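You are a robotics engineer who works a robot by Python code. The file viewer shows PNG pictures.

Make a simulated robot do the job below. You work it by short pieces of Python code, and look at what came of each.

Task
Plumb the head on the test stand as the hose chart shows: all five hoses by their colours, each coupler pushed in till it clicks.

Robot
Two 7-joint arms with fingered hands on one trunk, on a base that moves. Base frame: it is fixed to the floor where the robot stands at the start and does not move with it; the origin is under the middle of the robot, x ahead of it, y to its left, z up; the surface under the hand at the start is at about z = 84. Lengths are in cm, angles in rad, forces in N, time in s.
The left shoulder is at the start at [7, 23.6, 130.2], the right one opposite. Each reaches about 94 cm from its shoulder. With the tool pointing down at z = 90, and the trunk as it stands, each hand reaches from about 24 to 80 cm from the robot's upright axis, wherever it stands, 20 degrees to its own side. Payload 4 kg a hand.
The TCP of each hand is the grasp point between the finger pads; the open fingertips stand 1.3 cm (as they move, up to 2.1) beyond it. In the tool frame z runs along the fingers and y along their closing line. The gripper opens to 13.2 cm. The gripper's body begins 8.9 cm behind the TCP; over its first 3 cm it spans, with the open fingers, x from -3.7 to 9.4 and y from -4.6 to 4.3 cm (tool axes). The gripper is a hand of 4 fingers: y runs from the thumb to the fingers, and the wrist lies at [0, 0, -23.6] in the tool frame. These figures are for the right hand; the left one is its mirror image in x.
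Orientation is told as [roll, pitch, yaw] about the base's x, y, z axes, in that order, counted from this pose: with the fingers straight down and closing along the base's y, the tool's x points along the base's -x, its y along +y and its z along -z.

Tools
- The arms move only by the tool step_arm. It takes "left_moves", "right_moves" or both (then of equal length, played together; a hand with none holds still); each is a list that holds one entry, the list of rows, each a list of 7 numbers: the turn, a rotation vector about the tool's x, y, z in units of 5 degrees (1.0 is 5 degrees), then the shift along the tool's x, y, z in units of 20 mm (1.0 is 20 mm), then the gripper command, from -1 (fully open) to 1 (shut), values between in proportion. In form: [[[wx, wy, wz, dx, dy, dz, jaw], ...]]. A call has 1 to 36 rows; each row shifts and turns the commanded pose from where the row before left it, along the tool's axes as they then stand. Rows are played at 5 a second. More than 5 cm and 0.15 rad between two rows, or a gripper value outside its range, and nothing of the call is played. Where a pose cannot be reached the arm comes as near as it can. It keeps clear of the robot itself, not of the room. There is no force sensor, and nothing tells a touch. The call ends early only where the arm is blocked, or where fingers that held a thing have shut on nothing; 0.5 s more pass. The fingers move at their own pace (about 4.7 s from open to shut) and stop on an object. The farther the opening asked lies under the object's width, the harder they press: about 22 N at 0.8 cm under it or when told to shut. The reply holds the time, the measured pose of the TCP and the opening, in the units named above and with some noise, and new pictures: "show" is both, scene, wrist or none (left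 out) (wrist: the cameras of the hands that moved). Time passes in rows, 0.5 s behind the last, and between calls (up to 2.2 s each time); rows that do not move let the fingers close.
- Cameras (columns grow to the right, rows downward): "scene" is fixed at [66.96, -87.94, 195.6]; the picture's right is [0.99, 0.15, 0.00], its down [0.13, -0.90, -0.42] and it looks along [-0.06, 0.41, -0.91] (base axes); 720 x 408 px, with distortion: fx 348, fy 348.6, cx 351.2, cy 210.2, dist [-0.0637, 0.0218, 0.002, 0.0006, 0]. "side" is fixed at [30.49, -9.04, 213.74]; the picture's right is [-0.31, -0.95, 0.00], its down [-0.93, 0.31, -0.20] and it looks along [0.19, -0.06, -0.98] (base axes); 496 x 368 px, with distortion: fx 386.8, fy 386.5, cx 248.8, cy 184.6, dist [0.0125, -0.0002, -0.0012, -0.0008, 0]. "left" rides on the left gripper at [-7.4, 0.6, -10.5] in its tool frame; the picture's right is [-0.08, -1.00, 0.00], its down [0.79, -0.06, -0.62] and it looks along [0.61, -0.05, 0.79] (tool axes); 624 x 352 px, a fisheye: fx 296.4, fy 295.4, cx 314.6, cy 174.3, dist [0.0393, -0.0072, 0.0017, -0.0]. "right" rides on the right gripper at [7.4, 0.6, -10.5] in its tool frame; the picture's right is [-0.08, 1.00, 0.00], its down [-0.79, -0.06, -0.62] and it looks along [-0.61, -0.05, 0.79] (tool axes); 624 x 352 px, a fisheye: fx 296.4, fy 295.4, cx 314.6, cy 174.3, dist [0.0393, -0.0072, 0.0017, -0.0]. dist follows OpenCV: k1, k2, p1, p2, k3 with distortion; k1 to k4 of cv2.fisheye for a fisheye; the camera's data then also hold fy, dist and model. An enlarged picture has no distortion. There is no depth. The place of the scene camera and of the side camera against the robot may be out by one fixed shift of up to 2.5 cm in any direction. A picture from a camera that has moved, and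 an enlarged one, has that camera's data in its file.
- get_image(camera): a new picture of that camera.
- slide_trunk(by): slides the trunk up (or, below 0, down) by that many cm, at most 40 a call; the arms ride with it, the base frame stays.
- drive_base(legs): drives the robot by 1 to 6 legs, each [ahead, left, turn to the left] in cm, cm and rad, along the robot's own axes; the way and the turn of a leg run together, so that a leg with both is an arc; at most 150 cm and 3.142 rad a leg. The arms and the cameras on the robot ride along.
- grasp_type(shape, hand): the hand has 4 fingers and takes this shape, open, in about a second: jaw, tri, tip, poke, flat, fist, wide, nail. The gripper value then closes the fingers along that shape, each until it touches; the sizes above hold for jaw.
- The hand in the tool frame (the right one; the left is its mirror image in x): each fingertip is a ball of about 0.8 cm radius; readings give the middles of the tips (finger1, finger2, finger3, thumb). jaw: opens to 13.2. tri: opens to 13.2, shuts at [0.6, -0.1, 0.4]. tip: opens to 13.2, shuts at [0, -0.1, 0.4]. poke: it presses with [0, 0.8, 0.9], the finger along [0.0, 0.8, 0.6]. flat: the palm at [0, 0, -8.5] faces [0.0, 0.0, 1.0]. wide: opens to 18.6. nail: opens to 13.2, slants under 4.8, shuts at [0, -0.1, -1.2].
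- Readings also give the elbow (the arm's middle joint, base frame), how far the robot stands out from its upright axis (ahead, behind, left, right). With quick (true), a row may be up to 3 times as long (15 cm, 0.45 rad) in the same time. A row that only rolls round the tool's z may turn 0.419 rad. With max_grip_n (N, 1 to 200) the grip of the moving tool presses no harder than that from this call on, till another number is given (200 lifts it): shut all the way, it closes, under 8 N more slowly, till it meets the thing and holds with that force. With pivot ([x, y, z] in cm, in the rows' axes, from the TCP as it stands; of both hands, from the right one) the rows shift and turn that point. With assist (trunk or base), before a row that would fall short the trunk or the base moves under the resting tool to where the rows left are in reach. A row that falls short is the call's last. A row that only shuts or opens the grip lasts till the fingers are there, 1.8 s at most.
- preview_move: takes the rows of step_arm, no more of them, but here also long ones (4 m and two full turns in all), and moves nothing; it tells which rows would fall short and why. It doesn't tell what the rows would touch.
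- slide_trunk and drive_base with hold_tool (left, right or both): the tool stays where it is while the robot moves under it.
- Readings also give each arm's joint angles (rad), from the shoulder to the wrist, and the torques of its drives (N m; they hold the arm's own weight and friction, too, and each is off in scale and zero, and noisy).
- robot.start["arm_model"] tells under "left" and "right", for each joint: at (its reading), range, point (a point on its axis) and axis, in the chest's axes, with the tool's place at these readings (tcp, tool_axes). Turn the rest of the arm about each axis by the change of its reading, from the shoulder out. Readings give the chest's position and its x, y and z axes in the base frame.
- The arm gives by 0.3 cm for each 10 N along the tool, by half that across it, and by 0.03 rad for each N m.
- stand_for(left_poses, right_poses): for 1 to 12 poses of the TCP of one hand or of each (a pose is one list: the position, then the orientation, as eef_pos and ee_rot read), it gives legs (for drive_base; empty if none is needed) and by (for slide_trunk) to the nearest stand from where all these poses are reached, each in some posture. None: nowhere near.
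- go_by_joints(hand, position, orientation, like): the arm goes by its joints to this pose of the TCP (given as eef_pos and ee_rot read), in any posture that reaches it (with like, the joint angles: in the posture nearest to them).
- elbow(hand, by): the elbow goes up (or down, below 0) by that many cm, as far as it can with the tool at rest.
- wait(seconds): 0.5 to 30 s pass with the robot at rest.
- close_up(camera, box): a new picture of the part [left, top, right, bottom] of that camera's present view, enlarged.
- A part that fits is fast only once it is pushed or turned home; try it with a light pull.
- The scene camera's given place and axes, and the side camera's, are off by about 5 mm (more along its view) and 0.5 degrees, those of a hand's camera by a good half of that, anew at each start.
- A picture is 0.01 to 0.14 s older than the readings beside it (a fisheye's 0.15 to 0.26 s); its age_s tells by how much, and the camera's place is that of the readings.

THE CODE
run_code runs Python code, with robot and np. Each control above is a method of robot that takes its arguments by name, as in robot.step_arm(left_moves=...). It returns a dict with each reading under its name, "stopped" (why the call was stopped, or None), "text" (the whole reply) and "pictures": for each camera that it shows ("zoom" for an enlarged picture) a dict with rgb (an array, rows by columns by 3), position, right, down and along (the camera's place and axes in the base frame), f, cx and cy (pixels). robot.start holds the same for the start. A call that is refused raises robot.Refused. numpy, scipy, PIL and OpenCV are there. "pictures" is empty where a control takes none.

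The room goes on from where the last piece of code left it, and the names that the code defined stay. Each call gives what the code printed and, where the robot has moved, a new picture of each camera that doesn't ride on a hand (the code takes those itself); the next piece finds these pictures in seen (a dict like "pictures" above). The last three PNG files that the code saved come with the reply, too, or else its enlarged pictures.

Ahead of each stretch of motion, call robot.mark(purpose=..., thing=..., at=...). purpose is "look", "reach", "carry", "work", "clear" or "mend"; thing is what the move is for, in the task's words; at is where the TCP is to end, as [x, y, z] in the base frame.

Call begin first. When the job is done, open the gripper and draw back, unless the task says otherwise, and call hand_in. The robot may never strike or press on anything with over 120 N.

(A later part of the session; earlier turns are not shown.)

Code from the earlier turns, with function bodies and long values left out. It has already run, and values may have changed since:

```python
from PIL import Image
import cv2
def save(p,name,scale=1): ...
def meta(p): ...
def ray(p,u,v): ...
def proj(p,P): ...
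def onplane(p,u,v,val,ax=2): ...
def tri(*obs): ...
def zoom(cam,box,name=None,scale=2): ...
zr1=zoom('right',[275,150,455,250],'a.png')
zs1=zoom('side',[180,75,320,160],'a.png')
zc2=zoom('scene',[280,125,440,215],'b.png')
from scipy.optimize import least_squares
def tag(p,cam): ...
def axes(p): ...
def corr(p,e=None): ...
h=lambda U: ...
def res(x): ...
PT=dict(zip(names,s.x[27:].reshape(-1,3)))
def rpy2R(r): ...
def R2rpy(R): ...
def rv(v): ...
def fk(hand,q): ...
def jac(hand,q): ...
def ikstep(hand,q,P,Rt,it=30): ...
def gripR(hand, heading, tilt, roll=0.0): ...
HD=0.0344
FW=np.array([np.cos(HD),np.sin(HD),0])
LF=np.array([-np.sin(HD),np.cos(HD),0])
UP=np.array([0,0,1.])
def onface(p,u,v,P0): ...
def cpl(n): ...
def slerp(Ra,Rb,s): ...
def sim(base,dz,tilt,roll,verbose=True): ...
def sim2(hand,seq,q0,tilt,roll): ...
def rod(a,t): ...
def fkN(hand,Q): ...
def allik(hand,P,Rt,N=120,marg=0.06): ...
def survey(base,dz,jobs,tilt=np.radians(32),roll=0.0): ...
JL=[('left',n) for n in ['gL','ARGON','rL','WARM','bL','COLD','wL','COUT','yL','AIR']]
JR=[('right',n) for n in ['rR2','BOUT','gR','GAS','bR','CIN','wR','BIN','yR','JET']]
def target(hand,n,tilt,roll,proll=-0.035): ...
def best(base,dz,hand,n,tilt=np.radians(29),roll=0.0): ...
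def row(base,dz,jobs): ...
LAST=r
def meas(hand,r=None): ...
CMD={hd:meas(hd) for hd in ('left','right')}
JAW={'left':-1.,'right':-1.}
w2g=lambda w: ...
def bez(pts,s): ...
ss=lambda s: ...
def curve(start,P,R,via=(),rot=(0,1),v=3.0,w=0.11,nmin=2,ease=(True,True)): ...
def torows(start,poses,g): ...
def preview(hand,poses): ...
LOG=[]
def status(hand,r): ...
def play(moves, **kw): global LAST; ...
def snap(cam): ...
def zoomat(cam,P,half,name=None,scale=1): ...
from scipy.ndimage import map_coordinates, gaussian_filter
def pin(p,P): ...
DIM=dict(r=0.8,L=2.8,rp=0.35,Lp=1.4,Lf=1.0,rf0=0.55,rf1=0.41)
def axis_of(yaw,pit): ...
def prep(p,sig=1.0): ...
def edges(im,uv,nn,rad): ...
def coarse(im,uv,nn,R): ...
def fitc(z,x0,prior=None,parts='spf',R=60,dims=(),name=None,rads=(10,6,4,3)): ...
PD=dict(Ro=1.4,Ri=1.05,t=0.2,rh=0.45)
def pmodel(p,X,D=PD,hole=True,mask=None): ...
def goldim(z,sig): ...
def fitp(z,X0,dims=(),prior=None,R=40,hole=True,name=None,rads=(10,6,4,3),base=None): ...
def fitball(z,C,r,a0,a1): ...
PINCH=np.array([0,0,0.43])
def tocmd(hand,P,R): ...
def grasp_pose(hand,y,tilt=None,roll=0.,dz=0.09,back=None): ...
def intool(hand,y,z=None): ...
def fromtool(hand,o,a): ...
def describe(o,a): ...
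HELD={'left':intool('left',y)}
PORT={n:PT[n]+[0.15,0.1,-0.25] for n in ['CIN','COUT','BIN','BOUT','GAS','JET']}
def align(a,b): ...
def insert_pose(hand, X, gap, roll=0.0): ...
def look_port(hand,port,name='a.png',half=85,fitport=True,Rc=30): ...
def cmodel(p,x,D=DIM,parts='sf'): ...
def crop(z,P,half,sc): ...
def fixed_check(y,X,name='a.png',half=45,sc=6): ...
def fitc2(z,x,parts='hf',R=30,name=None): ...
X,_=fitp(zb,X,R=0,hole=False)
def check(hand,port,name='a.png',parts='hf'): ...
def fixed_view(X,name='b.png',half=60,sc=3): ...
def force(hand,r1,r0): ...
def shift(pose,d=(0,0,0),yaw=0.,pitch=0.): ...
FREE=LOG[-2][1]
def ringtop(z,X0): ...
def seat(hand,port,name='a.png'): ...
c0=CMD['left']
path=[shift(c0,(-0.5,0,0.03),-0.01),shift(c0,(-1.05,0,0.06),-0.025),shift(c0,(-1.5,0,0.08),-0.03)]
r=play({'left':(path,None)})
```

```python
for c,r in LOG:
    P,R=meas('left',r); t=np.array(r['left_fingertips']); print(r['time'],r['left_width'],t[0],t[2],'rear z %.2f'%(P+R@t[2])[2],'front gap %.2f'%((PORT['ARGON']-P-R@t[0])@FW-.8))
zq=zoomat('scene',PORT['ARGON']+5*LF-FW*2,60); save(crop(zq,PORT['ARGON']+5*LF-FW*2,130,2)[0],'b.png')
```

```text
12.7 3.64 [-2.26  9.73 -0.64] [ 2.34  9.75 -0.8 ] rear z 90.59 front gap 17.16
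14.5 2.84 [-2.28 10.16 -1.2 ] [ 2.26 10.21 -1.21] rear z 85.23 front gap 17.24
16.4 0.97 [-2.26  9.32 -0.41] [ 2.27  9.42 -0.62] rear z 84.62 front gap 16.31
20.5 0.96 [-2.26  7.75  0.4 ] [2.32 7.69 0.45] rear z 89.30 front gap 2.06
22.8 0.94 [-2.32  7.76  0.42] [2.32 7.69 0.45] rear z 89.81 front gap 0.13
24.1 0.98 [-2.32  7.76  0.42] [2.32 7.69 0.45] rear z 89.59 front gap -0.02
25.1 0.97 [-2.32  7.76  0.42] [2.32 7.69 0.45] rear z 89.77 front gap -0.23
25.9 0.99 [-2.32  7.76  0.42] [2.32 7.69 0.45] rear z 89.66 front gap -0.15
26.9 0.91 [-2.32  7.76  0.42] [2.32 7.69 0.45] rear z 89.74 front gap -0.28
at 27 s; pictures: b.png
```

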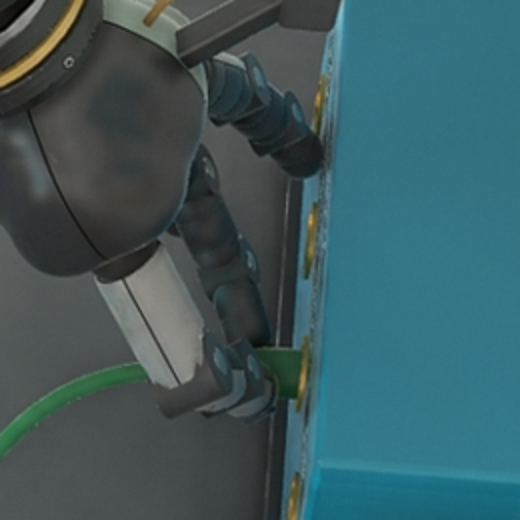

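```python
TILT=np.radians(28.5); PSI=0.125; BACK=2.0; SG={'left':1,'right':-1}
def grasp_pose(hand,y,tilt=None,roll=-0.025,dz=0.0,back=None,psi=None):
    R=gripR(hand,y[3]+SG[hand]*(PSI if psi is None else psi),TILT if tilt is None else tilt,roll)
    return y[:3]-(back or BACK)*axis_of(y[3],y[4])+UP*dz-R@(PINCH+[0,-0.12,0]),R
def target(hand,n,tilt,roll,proll=-0.025):
    if n=='rR2': P=np.array([68,-43,84.85]); Rt=gripR(hand,-np.pi/2+SG[hand]*PSI,tilt,proll)
    elif n in PORT: P=PORT[n]-FW*1.9; Rt=gripR(hand,HD+SG[hand]*PSI,tilt,roll)
    else: P,hd=cpl(n); P[2]=84.85; Rt=gripR(hand,hd+SG[hand]*PSI,tilt,proll)
    return P-Rt[:,2]*0.43,Rt
for b in [(1.2,-23.7,-0.155),(4,-33,-0.155),(6,-36,-0.155),(8,-36,-0.1),(8,-40,0),(10,-36,0)]: row(b,0,JL[2:4])
for b in [(0,-24,0.24),(2,-25,0.2),(4,-25,0.2),(0,-22,0.2)]:
    for dz in (0,4): row(b,dz,JL[3:]+JR)
```

```text
(1.2, -23.7, -0.155) 0  rL -1.00 WARM 0.44(27)
(4, -33, -0.155) 0  rL 0.12 WARM 0.27(20)
(6, -36, -0.155) 0  rL 0.15 WARM 0.21(18)
(8, -36, -0.1) 0  rL 0.14 WARM 0.22(19)
(8, -40, 0) 0  rL 0.14 WARM 0.22(15)
(10, -36, 0) 0  rL 0.14 WARM 0.25(20)
(0, -24, 0.24) 0  WARM 0.46(21) bL 0.25(23) COLD 0.39(22) wL 0.17 COUT 0.37 yL 0.20(29) AIR 0.58 rR2 0.12 BOUT 0.46 gR 0.16 GAS 0.49 bR 0.16 CIN 0.27 wR 0.20 BIN 0.44 yR 0.19 JET 0.54
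(0, -24, 0.24) 4  WARM 0.42(20) bL 0.29(22) COLD 0.37(20) wL 0.19 COUT 0.31 yL 0.24(28) AIR 0.56 rR2 0.12 BOUT 0.49 gR 0.18 GAS 0.56 bR 0.11 CIN 0.26 wR 0.20 BIN 0.48 yR 0.17 JET 0.60
(2, -25, 0.2) 0  WARM 0.43(23) bL 0.25(24) COLD 0.38(23) wL 0.17 COUT 0.47 yL 0.18(29) AIR 0.57 rR2 0.11 BOUT 0.45 gR 0.15 GAS 0.50 bR 0.13 CIN 0.22 wR 0.18 BIN 0.44 yR 0.21 JET 0.52
(2, -25, 0.2) 4  WARM 0.43(22) bL 0.30(24) COLD 0.38(23) wL 0.19 COUT 0.48 yL 0.25(29) AIR 0.58 rR2 0.13 BOUT 0.49 gR 0.18 GAS 0.52 bR 0.13 CIN 0.16 wR 0.18 BIN 0.47 yR 0.15 JET 0.58
(4, -25, 0.2) 0  WARM 0.46(24) bL 0.24(26) COLD 0.38(25) wL 0.17 COUT 0.48 yL 0.18(30) AIR 0.61 rR2 0.14 BOUT 0.42 gR 0.17 GAS 0.45 bR 0.14 CIN 0.23 wR 0.18 BIN 0.43 yR 0.21 JET 0.51
(4, -25, 0.2) 4  WARM 0.45(23) bL 0.30(25) COLD 0.38(24) wL 0.18 COUT 0.49 yL 0.23(30) AIR 0.57 rR2 0.15 BOUT 0.48 gR 0.19 GAS 0.52 bR 0.14 CIN 0.24 wR 0.16 BIN 0.46 yR 0.19 JET 0.56
(0, -22, 0.2) 0  WARM 0.47(23) bL 0.24(25) COLD 0.42(24) wL 0.17 COUT 0.37 yL 0.18(30) AIR 0.61 rR2 0.11 BOUT 0.48 gR 0.17 GAS 0.51 bR 0.16 CIN 0.29 wR 0.21 BIN 0.46 yR 0.18 JET 0.56
(0, -22, 0.2) 4  WARM 0.46(22) bL 0.29(24) COLD 0.41(23) wL 0.19 COUT 0.37 yL 0.22(30) AIR 0.60 rR2 0.02 BOUT 0.50 gR 0.19 GAS 0.56 bR 0.15 CIN 0.25 wR 0.19 BIN 0.49 yR 0.18 JET 0.61
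at 27 s; pictures: none, as the robot has not moved
```

```python
def release(hand,to,via_up=7,w=3.2,relax=0.4,rot=(0.25,1.0),via2=None):
    c1=shift(CMD[hand],(relax,0,-0.03)); g=w2g(w)
    via=[c1[0]+UP*via_up-FW*3.5]+([via2] if via2 is not None else [])
    p=curve(c1,to[0],to[1],via=via,rot=rot,v=3.0,w=0.125)
    return [c1,c1]+p,[JAW[hand],g]+[g]*len(p)
_,hd=cpl('rL'); yr=np.r_[PT['rL_T']-1.4*axis_of(hd,0)+[0.25,0.15,0],hd,0]; yr[2]=84.83
Pg,Rg=grasp_pose('left',yr); print(Pg)
Pm=np.array([63.5,-3.0,97.5])
robot.mark(purpose="clear",thing="green hose's coupler",at=Pm.tolist())
path,g=release('left',(Pm,rv(UP*0.015)@Rg)); print(len(path))
pv=preview('left',path); print(pv)
if pv.startswith('every'):
    r=play({'left':(path,g)})
    fixed_view(PORT['ARGON'])
```

```text
[ 67.78  -16.695  85.205]
20
every row is in reach
left fingertips at the last pose, as now bent (base frame): [[55.4, -2.0, 98.0], [62.4, -2.8, 97.0], [56.2, -5.9, 95.8], [64.9, -2.5, 97.3]]
left t 32.8 stop None pos [63.45 -2.95 97.61] err [-0.05  0.05  0.11] rerr [-0.002 -0.004 -0.002] w 3.34
   tips [-0.02, 2.43, 0.43] [-0.04, -2.57, 0.38] q [ 1.89   0.243 -2.395  1.335 -1.414  0.319 -0.325] elbow [45.66, -0.72, 138.74] tau [21.29, -0.21, 1.75, -3.98, -1.13, -0.42, -0.29] chest z 130.13
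["left joints allow a turn about the tool's z of: [2.618, -3.316]"]
at 33 s; pictures: scene, side, b.png
```

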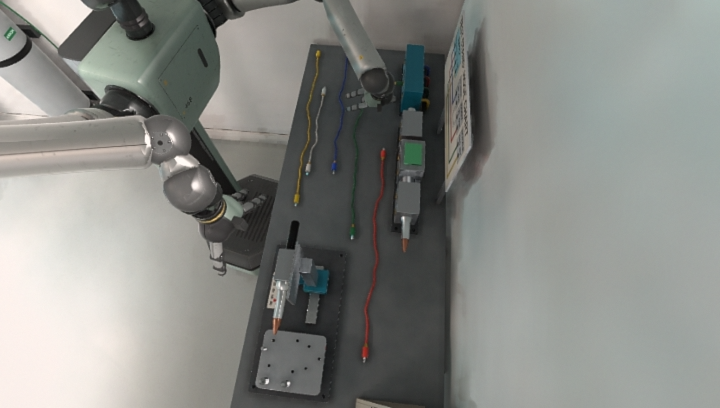

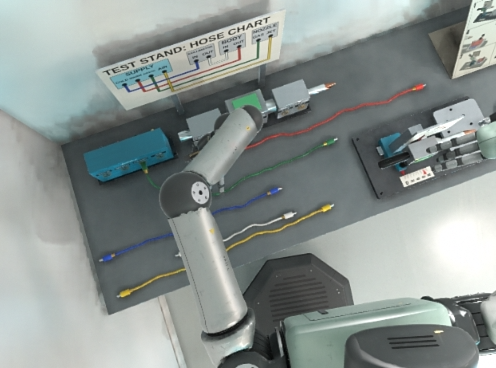

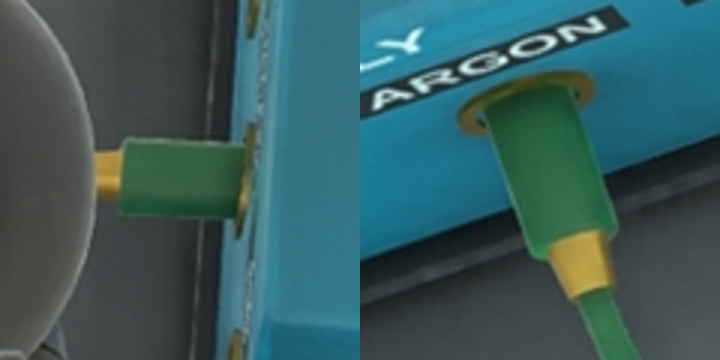

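```python
L2=snap('left'); L2['tool']=meas('left'); save(L2,'a.png',1.5)
zs5=zoomat('scene',meas('left')[0]+[0,0,3],60,'b.png')
```

```text
at 33 s; pictures: a.png, b.png
```

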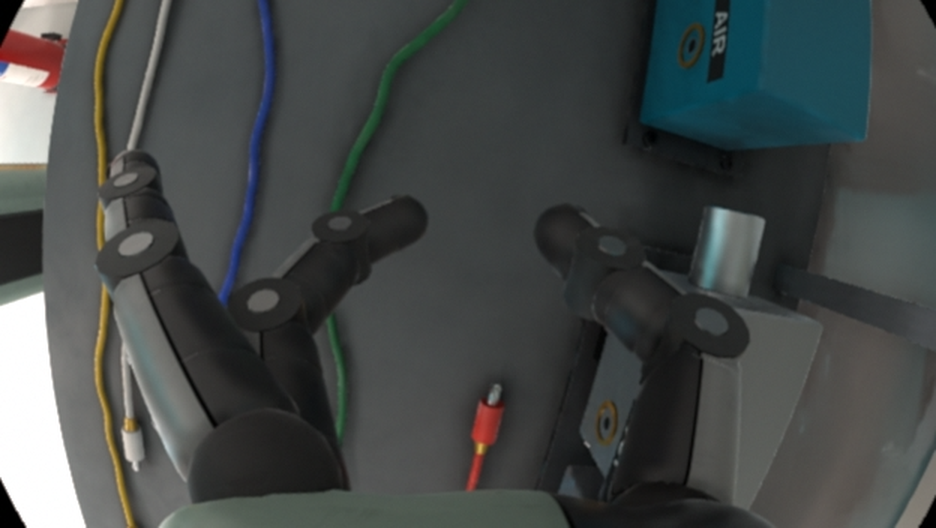

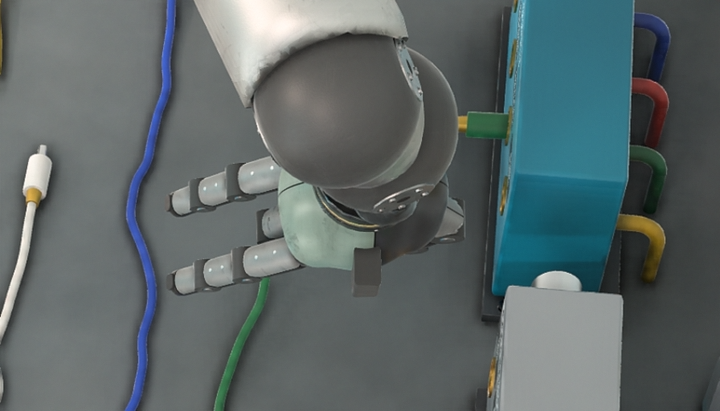

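```python
P_,R_=meas('left'); q=corr(L2)
def toolpt(u,v,x):
    o,d=ray(q,(u+.5)/1.5-.5,(v+.5)/1.5-.5); o=R_.T@(o-P_); d=R_.T@d; return o+d*(x-o[0])/d[0]
for n,(u,v) in dict(k2=(711,320),k2out=(749,336),k1=(612,244),k1out=(646,255)).items(): print(n,toolpt(u,v,-1.0))
K=toolpt(749,336,-1.0); K[0]=0; Kw=P_+R_@K; print(Kw,onplane(corr(zs5),466,220,Kw[2]), 'supply face',onplane(corr(zs5),511,125,90.7))
zr=zoomat('left',yr[:3]-[0,1.3,0],52); y_,e=fitc(zr,yr,parts='sf',R=30,prior=lambda y:[(y[2]-84.83)*30,y[4]*100]); print(y_,e); yr=y_
print('coll corner',tri((corr(zs1),h(113),h(576)),(corr(zs1),h(113),h(576)),(corr(zc2),h(1066),h(228)))[0] if 0 else onface(corr(zs1),h(113),h(576),PT['COUT']),onface(corr(zs1),h(331),h(503),PT['COUT']))
print('body',[onface(corr(zr1),h(u),h(v),PT['BIN']) for u,v in ((990,428),(1100,660),(600,461))], 'coll',[onface(corr(zr1),h(u),h(v),PT['BIN']) for u,v in ((1077,421),(1187,617))])
print('plate edge',onplane(corr(zr1),h(1240),h(345),85.2))
zq=zoomat('left',PORT['COUT'],52); print(fitp(zq,PORT['COUT'],R=40,hole=False))
```

```text
k2 [-1.    -4.979 -4.195]
k2out [-1.    -5.856 -4.711]
k1 [-1.    -3.145 -1.395]
k1out [-1.    -4.021 -1.791]
[ 69.462  -4.268 101.923] [ 69.535  -4.366 101.923] supply face [72.062 14.279 90.7  ]
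[ 67.826 -14.742  84.552   1.596  -0.002] 0.24735353058413564
coll corner [72.509 -3.638 88.039] [ 72.881 -14.449  87.536]
body [array([ 72.988, -17.182,  87.583]), array([ 72.991, -17.272,  97.536]), array([ 73.393, -28.952,  87.568])] coll [array([ 72.9  , -14.607,  87.604]), array([ 72.898, -14.559,  96.214])]
plate edge [72.208 -8.991 85.2  ]
(array([ 73.053, -12.122,  90.375]), 0.21650842356083572)
at 33 s; pictures: 124_zoom.png, 126_zoom.png
```

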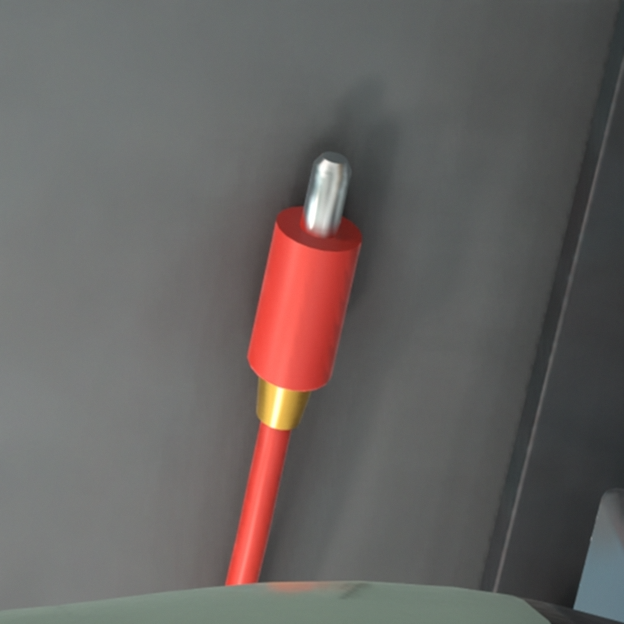

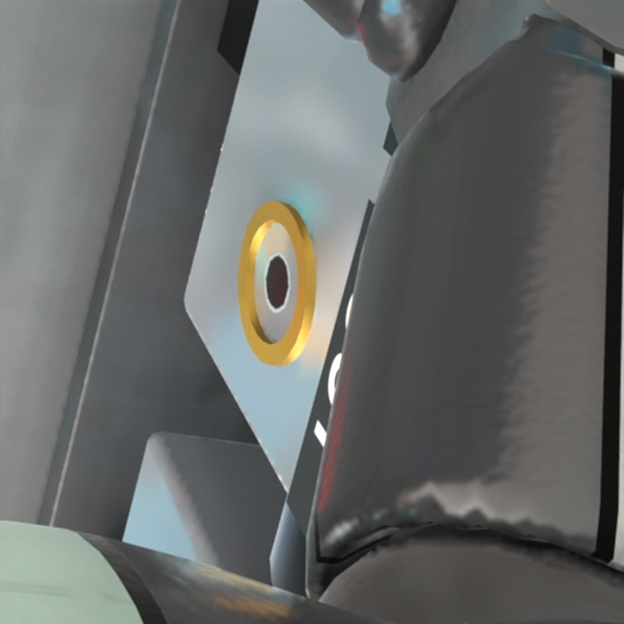

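```python
yr[2]=84.83
robot.mark(purpose="reach",thing="red hose's coupler",at=[66.1,-16.9,85.2])
r=robot.drive_base(legs=[[3.7,-10.3,-0.015]]); LAST=r
print(r['robot x, y, heading'],r['stopped'],r['text'].split('\n')[-1])
CMD={hd:meas(hd) for hd in ('left','right')}; status('left',r)
def find(hand,y0,name=None,half=56,R=50,zp=84.83):
    z=zoomat(hand,y0[:3]-1.3*axis_of(y0[3],0),half)
    y,e=fitc(z,y0,parts='sf',R=R); y2,e2=fitc2(z,y,parts='sf',R=0)
    o=z['rgb'].copy()
    for u,v in cmodel(corr(z),y2,DIM,'sf')[0]: cv2.circle(o,(int(round(u)),int(round(v))),2,(255,0,255),-1)
    save(o,name or 'a.png',0.5); print('  find',y,'%.2f'%e,y2,'%.2f'%e2); return y2
yr=find('left',yr)
```

```text
[3.46, -34.59, -0.17] None chest axes: [[0.9851, -0.1722, -0.0037], [0.1722, 0.9851, 0.0018], [0.0034, -0.0024, 1.0]]
left t 34.6 stop None pos [ 65.61 -14.71  97.48] err [0. 0. 0.] rerr [0. 0. 0.] w 3.34
   tips [-0.02, 2.43, 0.43] [-0.04, -2.57, 0.38] q [ 1.89   0.241 -2.396  1.333 -1.415  0.319 -0.326] elbow [48.13, -12.21, 138.98] tau [21.65, -0.19, 1.73, -4.07, -1.04, -0.48, -0.28] chest z 130.11
  find [ 67.79  -14.572  84.681   1.599  -0.014] 0.26 [ 67.733 -14.513  85.069   1.603   0.01 ] 0.12
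at 35 s; pictures: scene, side, a.png
```

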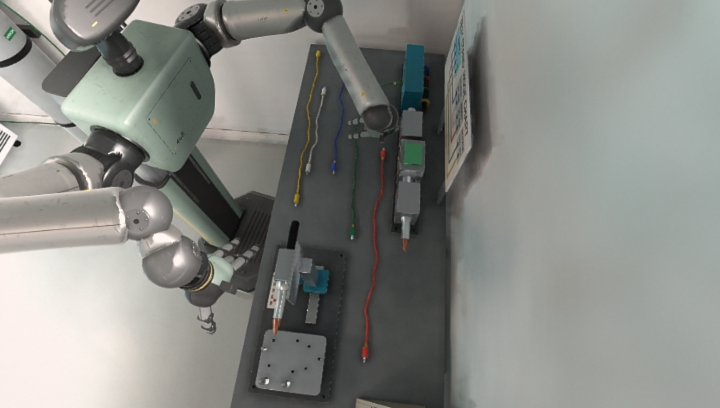

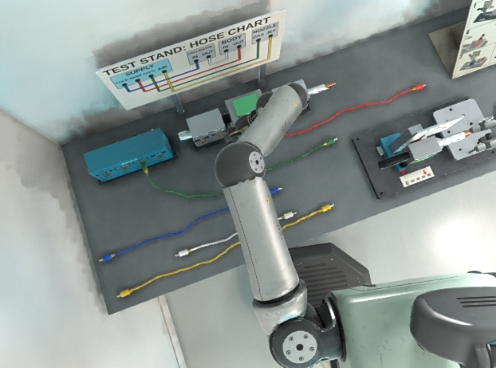

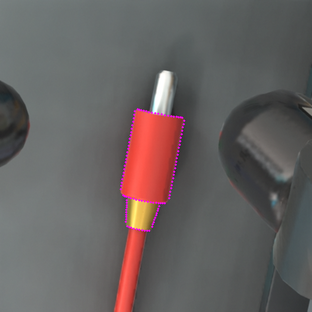

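```python
yr=np.array([67.77,-14.55,84.85,1.60,0.])
Pg,Rg=grasp_pose('left',yr,psi=0.15); Po=Pg+Rg[:,1]*1.68
def overlay_tips(hand,P,R,cam,name='a.png',w=3.2,sc=1.0):
    p=snap(cam); q=corr(p); o=p['rgb'].copy(); t=np.linspace(0,2*np.pi,20)[:,None]
    for tp in ([2.3,10.25,-1.2],[-2.3,10.25,-1.2],[0,w/2+.8,.5],[0,-w/2-.95,.35]):
        C=P+R@tp; print('  tip',C); C=C.copy(); C[2]=84.5
        for u,v in proj(q,C+0.8*(np.cos(t)*FW+np.sin(t)*LF)): cv2.circle(o,(int(round(u)),int(round(v))),0,(255,0,255),-1)
    save(o,name,sc)
overlay_tips('left',Po,Rg,'left',w=5.6)
def hosepts(p,col,z=84.4):
    a=p['rgb'].astype(int); r_,g_,b_=a[...,0],a[...,1],a[...,2]
    m={'g':(g_>r_+30)&(g_>b_+12),'r':(r_>g_+60)&(r_>b_+60),'b':(b_>r_+50)&(b_>g_+35),'y':(r_>b_+70)&(g_>b_+55)}[col]
    q=corr(p); return np.array([onplane(q,u,v,z) for v,u in zip(*np.nonzero(m))])
G=hosepts(snap('side'),'g')
for yy in range(-26,-10,2):
    k=(abs(G[:,1]-yy)<.6)&(G[:,0]<68); print(yy,G[k,0].mean().round(1),end='; ')
```

```text
tip [ 56.466 -21.452  84.884]
  tip [ 55.691 -17.484  87.078]
  tip [ 62.512 -17.478  84.654]
  tip [ 69.752 -16.24   84.969]
-26 58.7; -24 58.8; -22 nan; -20 nan; -18 nan; -16 nan; -14 nan; -12 nan;
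at 35 s; pictures: a.png
```

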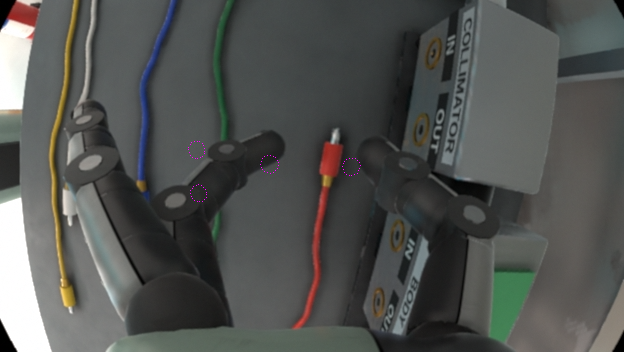

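```python
Pg,Rg=grasp_pose('left',yr,psi=0.15,roll=-0.005,dz=0.05); Po=Pg+Rg[:,1]*1.68; Po[2]=Pg[2]; print(Po)
path=curve(CMD['left'],Po,Rg,via=[Po+UP*5],v=2.2)
pv=preview('left',path); print(pv.split('\n')[0],len(path))
if pv.startswith('every'):
    r=play({'left':(path,w2g(5.6))}); print(r['left_fingertips'])
    save(snap('left'),'b.png'); y=find('left',yr,half=70); describe(*intool('left',y))
```

```text
[ 66.092 -17.072  85.277]
every row is in reach 9
left t 36.8 stop None pos [ 66.08 -17.03  85.5 ] err [-0.012  0.042  0.223] rerr [ 0.002 -0.003  0.001] w 5.6
   tips [-0.08, 3.54, 0.51] [-0.05, -3.64, 0.28] q [ 1.599  0.096 -2.443  0.998 -1.318  0.319 -0.339] elbow [48.78, -17.48, 129.1] tau [19.75, -0.74, 0.37, -4.2, -0.38, -0.24, -0.23] chest z 130.18
["left joints allow a turn about the tool's z of: [2.618, -3.316]"]
[[-2.26, 10.21, -1.19], [-0.08, 3.54, 0.51], [2.31, 10.19, -1.21], [-0.05, -3.64, 0.28]]
  find [ 67.894 -14.52   84.528   1.601   0.002] 0.22 [ 67.889 -14.519  84.55    1.602   0.003] 0.09
  pinch from front 2.25 off-axis [-0.534  1.887 -0.388] tilt 28.1 yaw -8.6
at 37 s; pictures: scene, side, b.png, a.png
```

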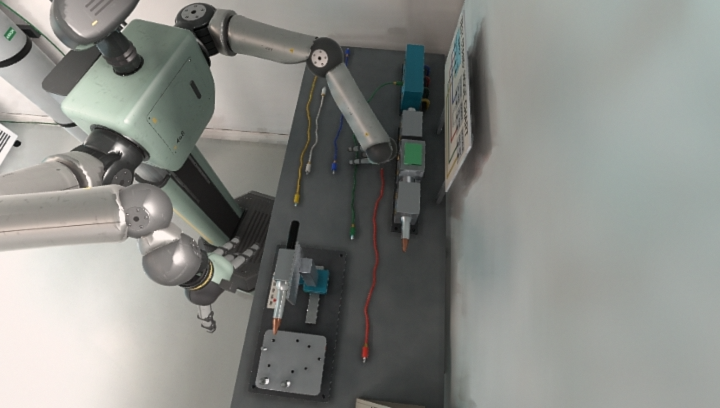

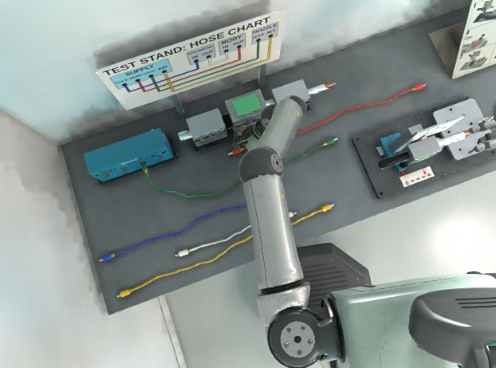

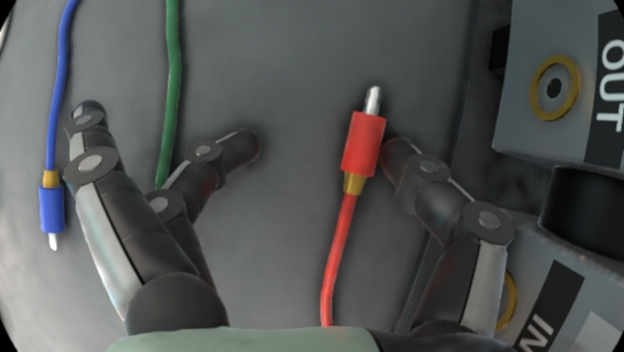

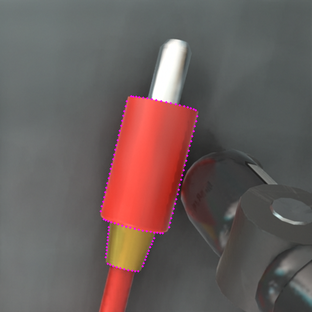

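```python
P0,R0_=CMD['left']; side=-R0_[:,1]*[1,1,0]
path=[(P0-UP*0.2,R0_),(P0-UP*0.34,R0_)]; g=[w2g(5.6),w2g(5.3)]
for i,w in enumerate(np.linspace(4.8,1.3,8)):
    path.append((P0-UP*0.34+side*0.6*(i+1)/8,R0_)); g.append(w2g(w))
c1=path[-1]; path+=[c1]; g+=[1.0]
Pl=c1[0]+np.array([-3.5,3.0,6.0])
p2=curve(c1,Pl,R0_,via=[c1[0]+[-0.5,0,3]],v=1.6); path+=p2; g+=[1.0]*len(p2)
robot.mark(purpose="carry",thing="red hose's coupler to WARM",at=(PORT['WARM']-FW*2.2+UP*0.5).tolist())
pv=preview('left',path); print(pv.split('\n')[0],len(path))
def inhand(hand,name='a.png',psi=None):
    if psi is not None:
        R=gripR(hand,SG[hand]*psi,TILT); a=R.T@[1,0,0]; HELD[hand]=(PINCH+[0,-.15,0]+BACK*a+R.T@[0,0,-0.2],a)
    x=fromtool(hand,*HELD[hand]); z=zoomat(hand,x[:3]-1.3*axis_of(x[3],0),70); res=[]
    for dy in (0,-.08,.08):
        x1=x.copy(); x1[3]+=dy; x1[:3]+=1.9*(axis_of(x1[3],0)-axis_of(x[3],0)); res.append(fitc2(z,x1,R=40))
    y,e=min(res,key=lambda t:t[1]); HELD[hand]=intool(hand,y); describe(*HELD[hand]); print('  fit %.2f'%e)
    o=z['rgb'].copy()
    for u,v in cmodel(corr(z),y,DIM,'hf')[0]: cv2.circle(o,(int(round(u)),int(round(v))),1,(255,0,255),-1)
    save(o,name,0.65); return y
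if pv.startswith('every'):
    r=play({'left':(path,g)}); print(r['left_fingertips']); y=inhand('left',psi=0.12)
```

```text
every row is in reach 19
left t 41.2 stop stopped in row 17 (left hand): the held thing left the tool; the commanded pose is now the measured one pos [ 64.08 -14.75  90.08] err [ 0.898 -0.785 -0.857] rerr [-0.001  0.    -0.   ] w 0.01
   tips [-0.02, 0.58, 0.55] [-0.03, -0.89, 0.41] q [ 1.745  0.225 -2.407  1.274 -1.347  0.279 -0.264] elbow [49.24, -12.94, 133.8] tau [21.43, -1.02, 1.36, -4.09, -1.23, -0.28, -0.33] chest z 130.02
["left joints allow a turn about the tool's z of: [2.793, -3.316]", 'stopped in row 17 (left hand): the held thing left the tool; the commanded pose is now the measured one']
[[-2.26, 9.9, -0.9], [-0.02, 0.58, 0.55], [2.31, 10.19, -1.21], [-0.03, -0.89, 0.41]]
  pinch from front 1.61 off-axis [0.18  0.4   0.294] tilt 46.0 yaw -13.5
  fit 0.13
at 41 s; pictures: scene, side, a.png
```

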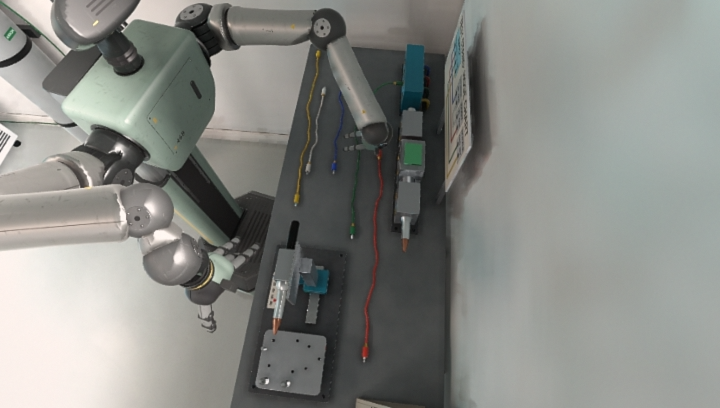

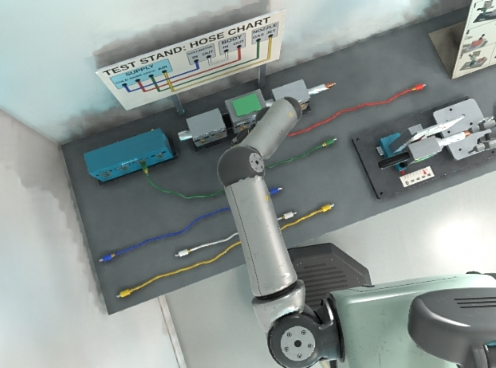

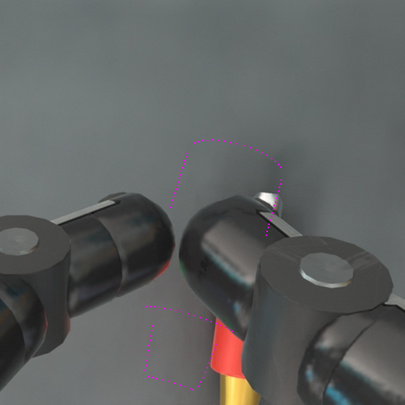

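```python
CMD['left']=meas('left')
za=zoomat('left',[66.5,-17,84.8],70,'a.png'); zb=zoomat('scene',[66.5,-17,84.8],60); im,u0,v0=crop(zb,np.array([66.5,-17,84.8]),70,3); save(im,'b.png'); print(u0,v0)
```

```text
287 136
at 41 s; pictures: a.png, b.png
```

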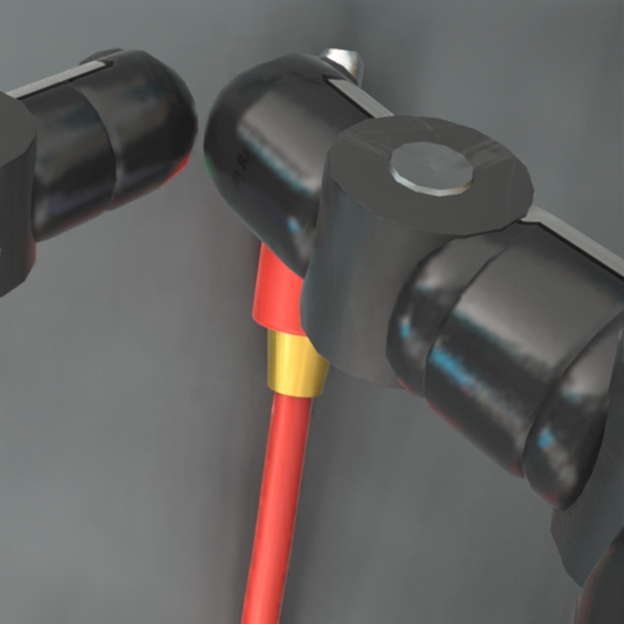

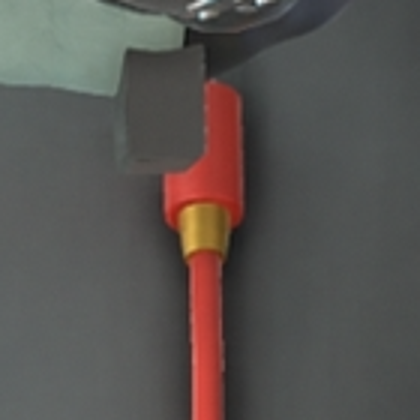

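```python
T_=onplane(corr(za),343,51,84.7); F_=onplane(corr(za),292,393,84.7); print(T_,F_,np.linalg.norm(T_-F_))
hd=np.arctan2(*(T_-F_)[1::-1]); yr=np.r_[(T_+F_)/2+1.2*axis_of(hd,0),hd,0]; print(yr)
Pg,Rg=grasp_pose('left',yr,psi=0.12,roll=0.025,dz=0.0,back=1.9); print(Pg,'knuckle x',(Pg+Rg@[1,-5.75,-4.2])[0])
robot.mark(purpose="mend",thing="red hose's coupler",at=Pg.tolist())
path=curve(CMD['left'],Pg,Rg,via=[Pg+UP*3.5],v=1.1)
pv=preview('left',path); print(pv.split('\n')[0],len(path))
if pv.startswith('every') and (Pg+Rg@[1,-5.75,-4.2])[0]<73.0:
    r=play({'left':(path,w2g(2.5))}); print(r['left_fingertips'])
    y=find('left',yr,half=70); describe(*intool('left',y))
```

```text
[ 66.102 -13.207  84.7  ] [ 66.725 -18.399  84.7  ] 5.229147973407078
[ 66.27  -14.612  84.7     1.69    0.   ]
[ 66.438 -16.724  85.081] knuckle x 72.78437914296438
every row is in reach 9
left t 43.5 stop None pos [ 66.55 -16.77  85.51] err [ 0.112 -0.046  0.429] rerr [ 0.007 -0.013 -0.001] w 2.43
   tips [-0.03, 1.98, 0.54] [-0.01, -2.04, 0.3] q [ 1.571  0.063 -2.477  0.88  -1.337  0.408 -0.375] elbow [48.39, -18.52, 127.8] tau [18.05, -1.74, 1.02, -3.04, 0.61, 0.1, -0.38] chest z 130.05
["left joints allow a turn about the tool's z of: [2.618, -3.491]"]
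[[-2.28, 10.08, -1.04], [-0.03, 1.98, 0.54], [2.31, 10.19, -1.21], [-0.01, -2.04, 0.3]]
  find [ 66.272 -14.641  84.731   1.701  -0.004] 0.09 [ 66.272 -14.642  84.723   1.701  -0.004] 0.05
  pinch from front 1.94 off-axis [-0.197  0.032 -0.349] tilt 28.7 yaw -6.2
at 44 s; pictures: scene, side, a.png
```

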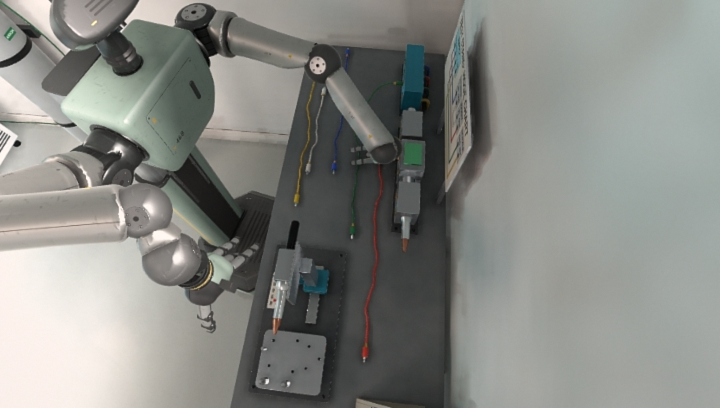

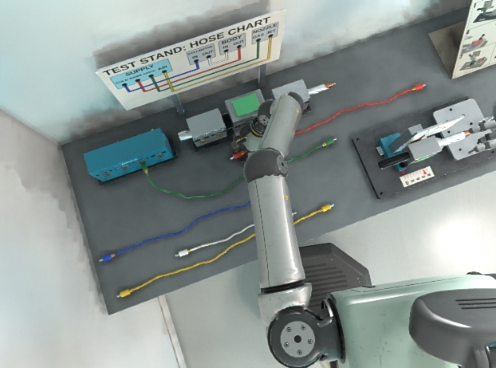

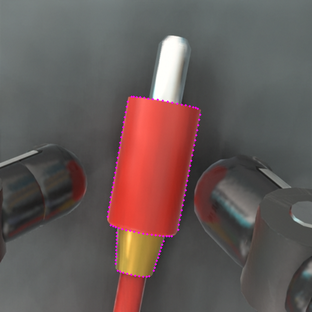

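```python
c1=(CMD['left'][0]+UP*0.12,CMD['left'][1])
r=play({'left':([c1,c1],[JAW['left'],1.0])}); print(r['left_fingertips']); y=inhand('left',psi=0.11)
```

```text
left t 45.2 stop None pos [ 66.44 -16.84  85.55] err [ 0.002 -0.116  0.349] rerr [ 0.004 -0.009 -0.   ] w 1.07
   tips [0.04, 0.93, 0.48] [-0.03, -1.45, 0.29] q [ 1.573  0.063 -2.477  0.88  -1.339  0.412 -0.379] elbow [48.86, -18.01, 127.8] tau [17.32, -1.19, 0.35, -3.09, -0.55, 0.62, -0.41] chest z 130.05
["left joints allow a turn about the tool's z of: [2.618, -3.491]"]
[[-2.23, 9.1, -0.32], [0.04, 0.93, 0.48], [2.31, 9.22, -0.27], [-0.03, -1.45, 0.29]]
  pinch from front 1.93 off-axis [-0.284  0.276 -0.464] tilt 28.6 yaw -5.3
  fit 0.09
at 45 s; pictures: scene, side, a.png
```

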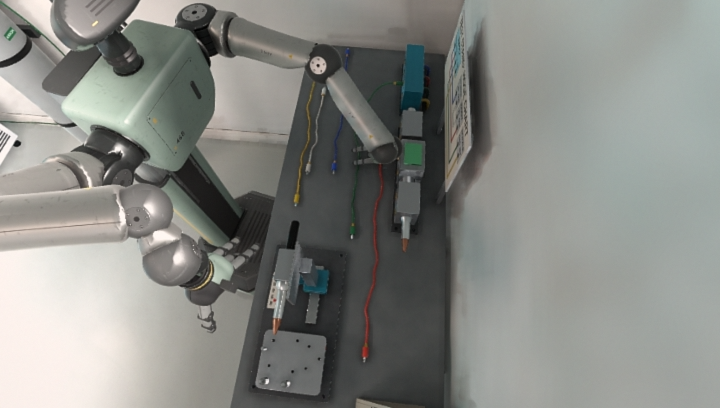

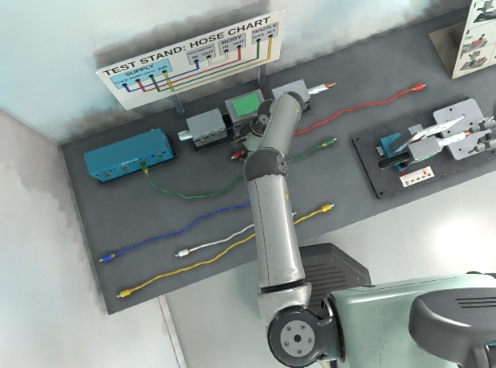

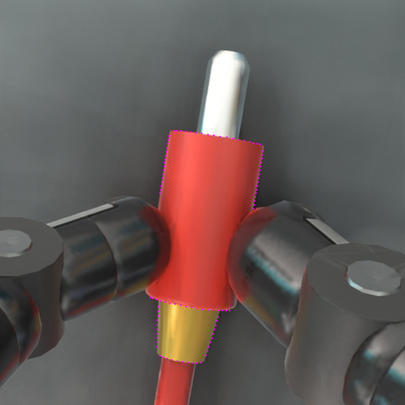

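```python
c1=CMD['left']; Pl=c1[0]+np.array([-1.5,1.0,3.0])
robot.mark(purpose="carry",thing="red hose's coupler to WARM",at=(PORT['WARM']-FW*2.2+UP*0.5).tolist())
r=play({'left':(curve(c1,Pl,c1[1],via=[c1[0]+[-0.1,0,1.6]],v=1.2),None)}); print(r['left_fingertips']); y=inhand('left')
```

```text
left t 47.1 stop None pos [ 64.89 -15.85  88.27] err [-0.048 -0.126  0.069] rerr [ 0.001 -0.001  0.001] w 1.08
   tips [0.07, 1.15, 0.53] [0.02, -1.6, 0.23] q [ 1.665  0.157 -2.416  1.084 -1.368  0.354 -0.316] elbow [49.15, -15.18, 131.0] tau [21.78, -0.46, 0.96, -4.27, -1.27, -0.32, -0.35] chest z 130.05
["left joints allow a turn about the tool's z of: [2.618, -3.316]"]
[[-2.32, 7.74, 0.39], [0.07, 1.15, 0.53], [2.26, 7.82, 0.41], [0.02, -1.6, 0.23]]
  pinch from front 1.92 off-axis [-0.307  0.185 -0.543] tilt 27.8 yaw -5.3
  fit 0.14
at 47 s; pictures: scene, side, a.png
```

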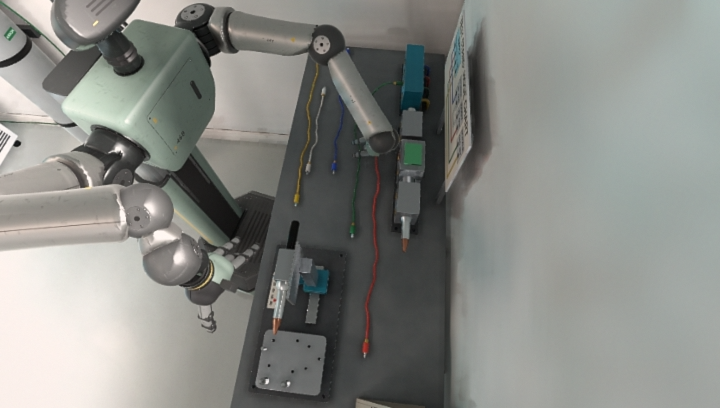

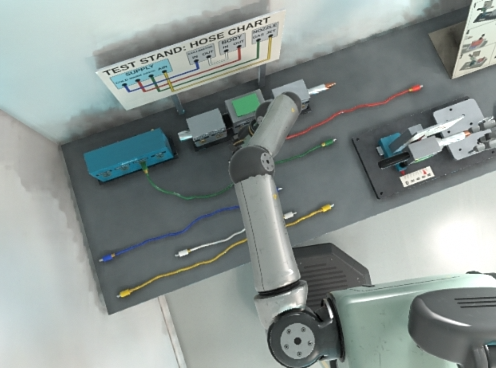

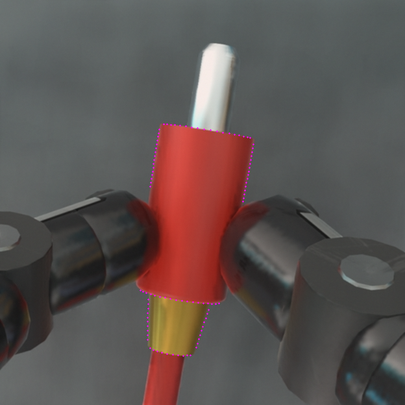

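```python
c1=CMD['left']; Pl=c1[0]+np.array([0.8,2.5,4.5])
r=play({'left':(curve(c1,Pl,rv(UP*-0.25)@c1[1],v=2.0),None)})
def legto(x,y,th):
    x0,y0,t0=LAST['robot x, y, heading']; d=th-t0; v=rv(-UP*(t0+d/2))@[x-x0,y-y0,0]/np.sinc(d/2/np.pi); return [float(v[0]),float(v[1]),float(d)]
if r['stopped'] is None:
    r=robot.drive_base(legs=[legto(3,-24,0.2)]); LAST=r; print(r['robot x, y, heading'],r['stopped'])
    CMD={hd:meas(hd) for hd in ('left','right')}; status('left',r); y=inhand('left')
```

```text
left t 48.7 stop None pos [ 65.63 -13.29  92.56] err [-0.108 -0.066 -0.141] rerr [-0.    -0.     0.001] w 1.08
   tips [0.07, 1.15, 0.53] [0.02, -1.6, 0.23] q [ 1.815  0.265 -2.421  1.337 -1.333  0.234 -0.449] elbow [48.95, -11.58, 135.74] tau [21.28, -0.77, 1.6, -4.21, -1.28, -0.36, -0.32] chest z 130.06
["left joints allow a turn about the tool's z of: [2.618, -3.491]"]
[3.12, -24.03, 0.196] None
left t 50.9 stop None pos [53.42 18.65 92.63] err [0. 0. 0.] rerr [0. 0. 0.] w 1.08
   tips [0.07, 1.15, 0.53] [0.02, -1.6, 0.23] q [ 1.815  0.265 -2.421  1.337 -1.335  0.234 -0.449] elbow [36.85, 14.31, 136.27] tau [21.22, -1.25, 1.7, -4.06, -1.17, -0.41, -0.27] chest z 130.12
  pinch from front 1.81 off-axis [-0.228  0.053 -0.434] tilt 27.0 yaw -5.2
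  fit 0.14
at 51 s; pictures: scene, side, a.png
```

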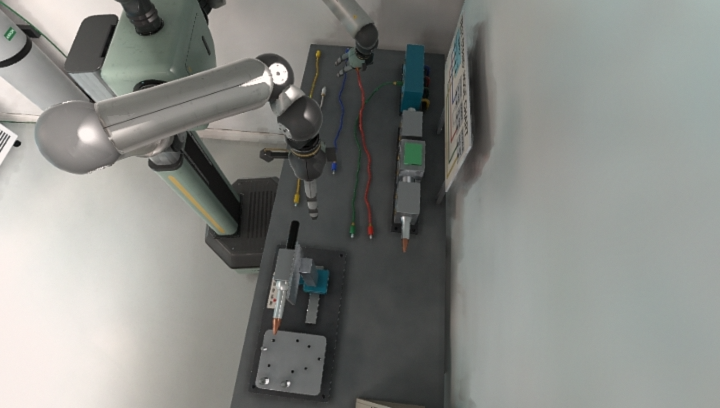

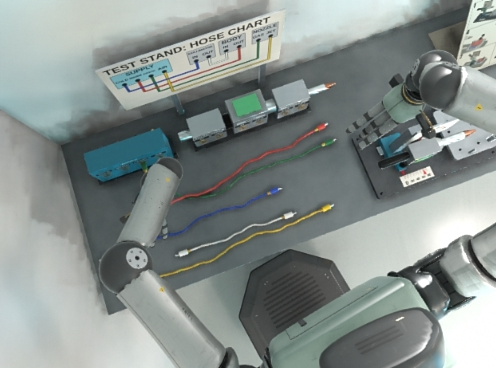

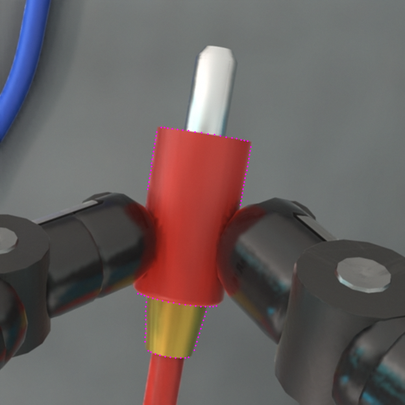

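```python
PORT.update(WARM=PORT['ARGON']+6*LF,COLD=PORT['ARGON']+12*LF,AIR=PORT['ARGON']-6*LF)
def look_port(hand,port,name='a.png'):
    y=inhand(hand,name); z=zoomat(hand,PORT[port],56)
    X,e=fitp(z,PORT[port],R=70,hole=False); o=z['rgb'].copy()
    for u,v in pmodel(corr(z),X,PD,False)[0]: cv2.circle(o,(int(round(u)),int(round(v))),1,(255,0,0),-1)
    a=np.array(Image.open(name)); save(np.hstack([a,np.array(Image.fromarray(o).resize(a.shape[1::-1],Image.LANCZOS))]),name)
    a=axis_of(y[3],y[4]); B=np.stack([FW,LF,UP])
    print('  port',X,'moved',X-PORT[port],'fit %.2f'%e,'front-port',B@(y[:3]-X),'tip-port',B@(y[:3]+1.4*a-X),'yaw %.1f pitch %.1f'%(np.degrees(y[3]-HD),np.degrees(y[4])))
    return y,X
P,R=insert_pose('left',PORT['WARM'],2.6); P0=CMD['left'][0]
path=curve(CMD['left'],P,R,via=[P0+[2,3,1],P-FW*6+LF*1+UP*1.5],v=2.2,w=0.125)
pv=preview('left',path); print(pv.split('\n')[0],len(path))
if pv.startswith('every'):
    r=play({'left':(path,None)}); FREE=r; y,X=look_port('left','WARM'); fixed_check(y,X,'b.png',sc=4)
```

```text
every row is in reach 18
left t 55.8 stop None pos [67.37 20.13 91.42] err [-0.117 -0.058  0.087] rerr [0.003 0.    0.002] w 1.07
   tips [0.07, 1.15, 0.53] [0.02, -1.6, 0.23] q [ 1.695  0.709 -2.149  1.395 -0.714 -0.11  -2.499] elbow [28.94, 26.13, 131.91] tau [20.96, -0.69, 5.35, -2.58, 0.53, -0.65, -0.29] chest z 130.11
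["left joints allow a turn about the tool's z of: [0.698, -6.283]"]
  pinch from front 1.86 off-axis [-0.335  0.182 -0.651] tilt 26.5 yaw -2.9
  fit 0.22
  port [71.992 20.349 90.293] moved [-0.099  0.039 -0.168] fit 0.19 front-port [-2.562 -0.143  0.032] tip-port [-1.164 -0.085  0.046] yaw 2.4 pitch 0.6
at 58 s; pictures: scene, side, a.png, b.png
```

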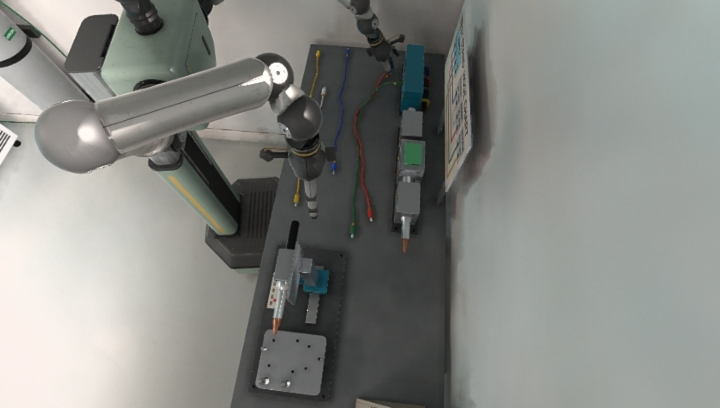

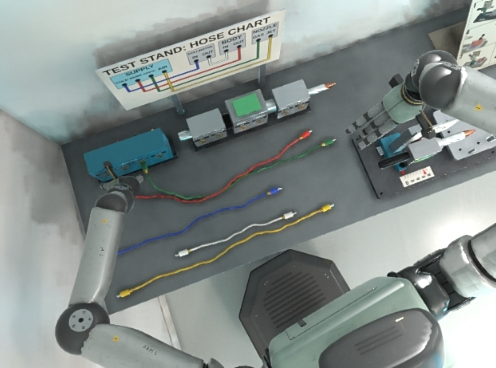

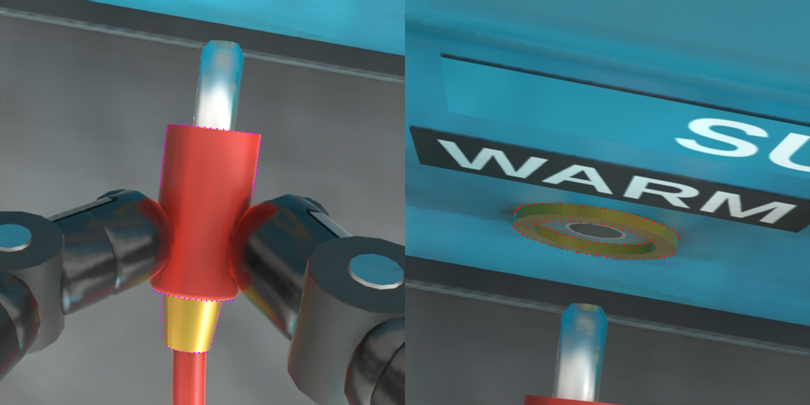

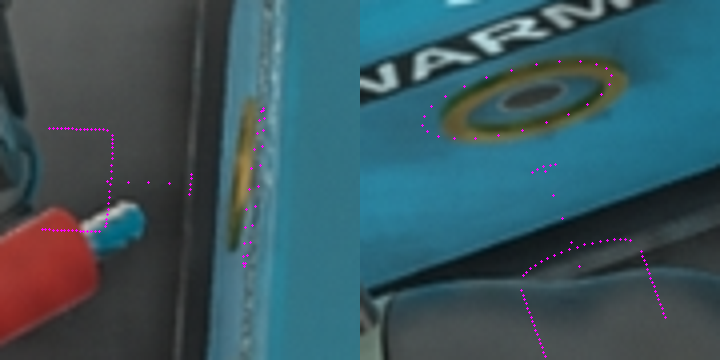

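```python
r=robot.get_image(camera='left'); print(r['text']); L3=tag(r['pictures']['left'],'left'); save(L3,'a.png')
zq=zoomat('scene',PORT['WARM']-FW*6-LF*3,60,'b.png')
```

```text
taken
at 58 s; pictures: a.png, b.png
```

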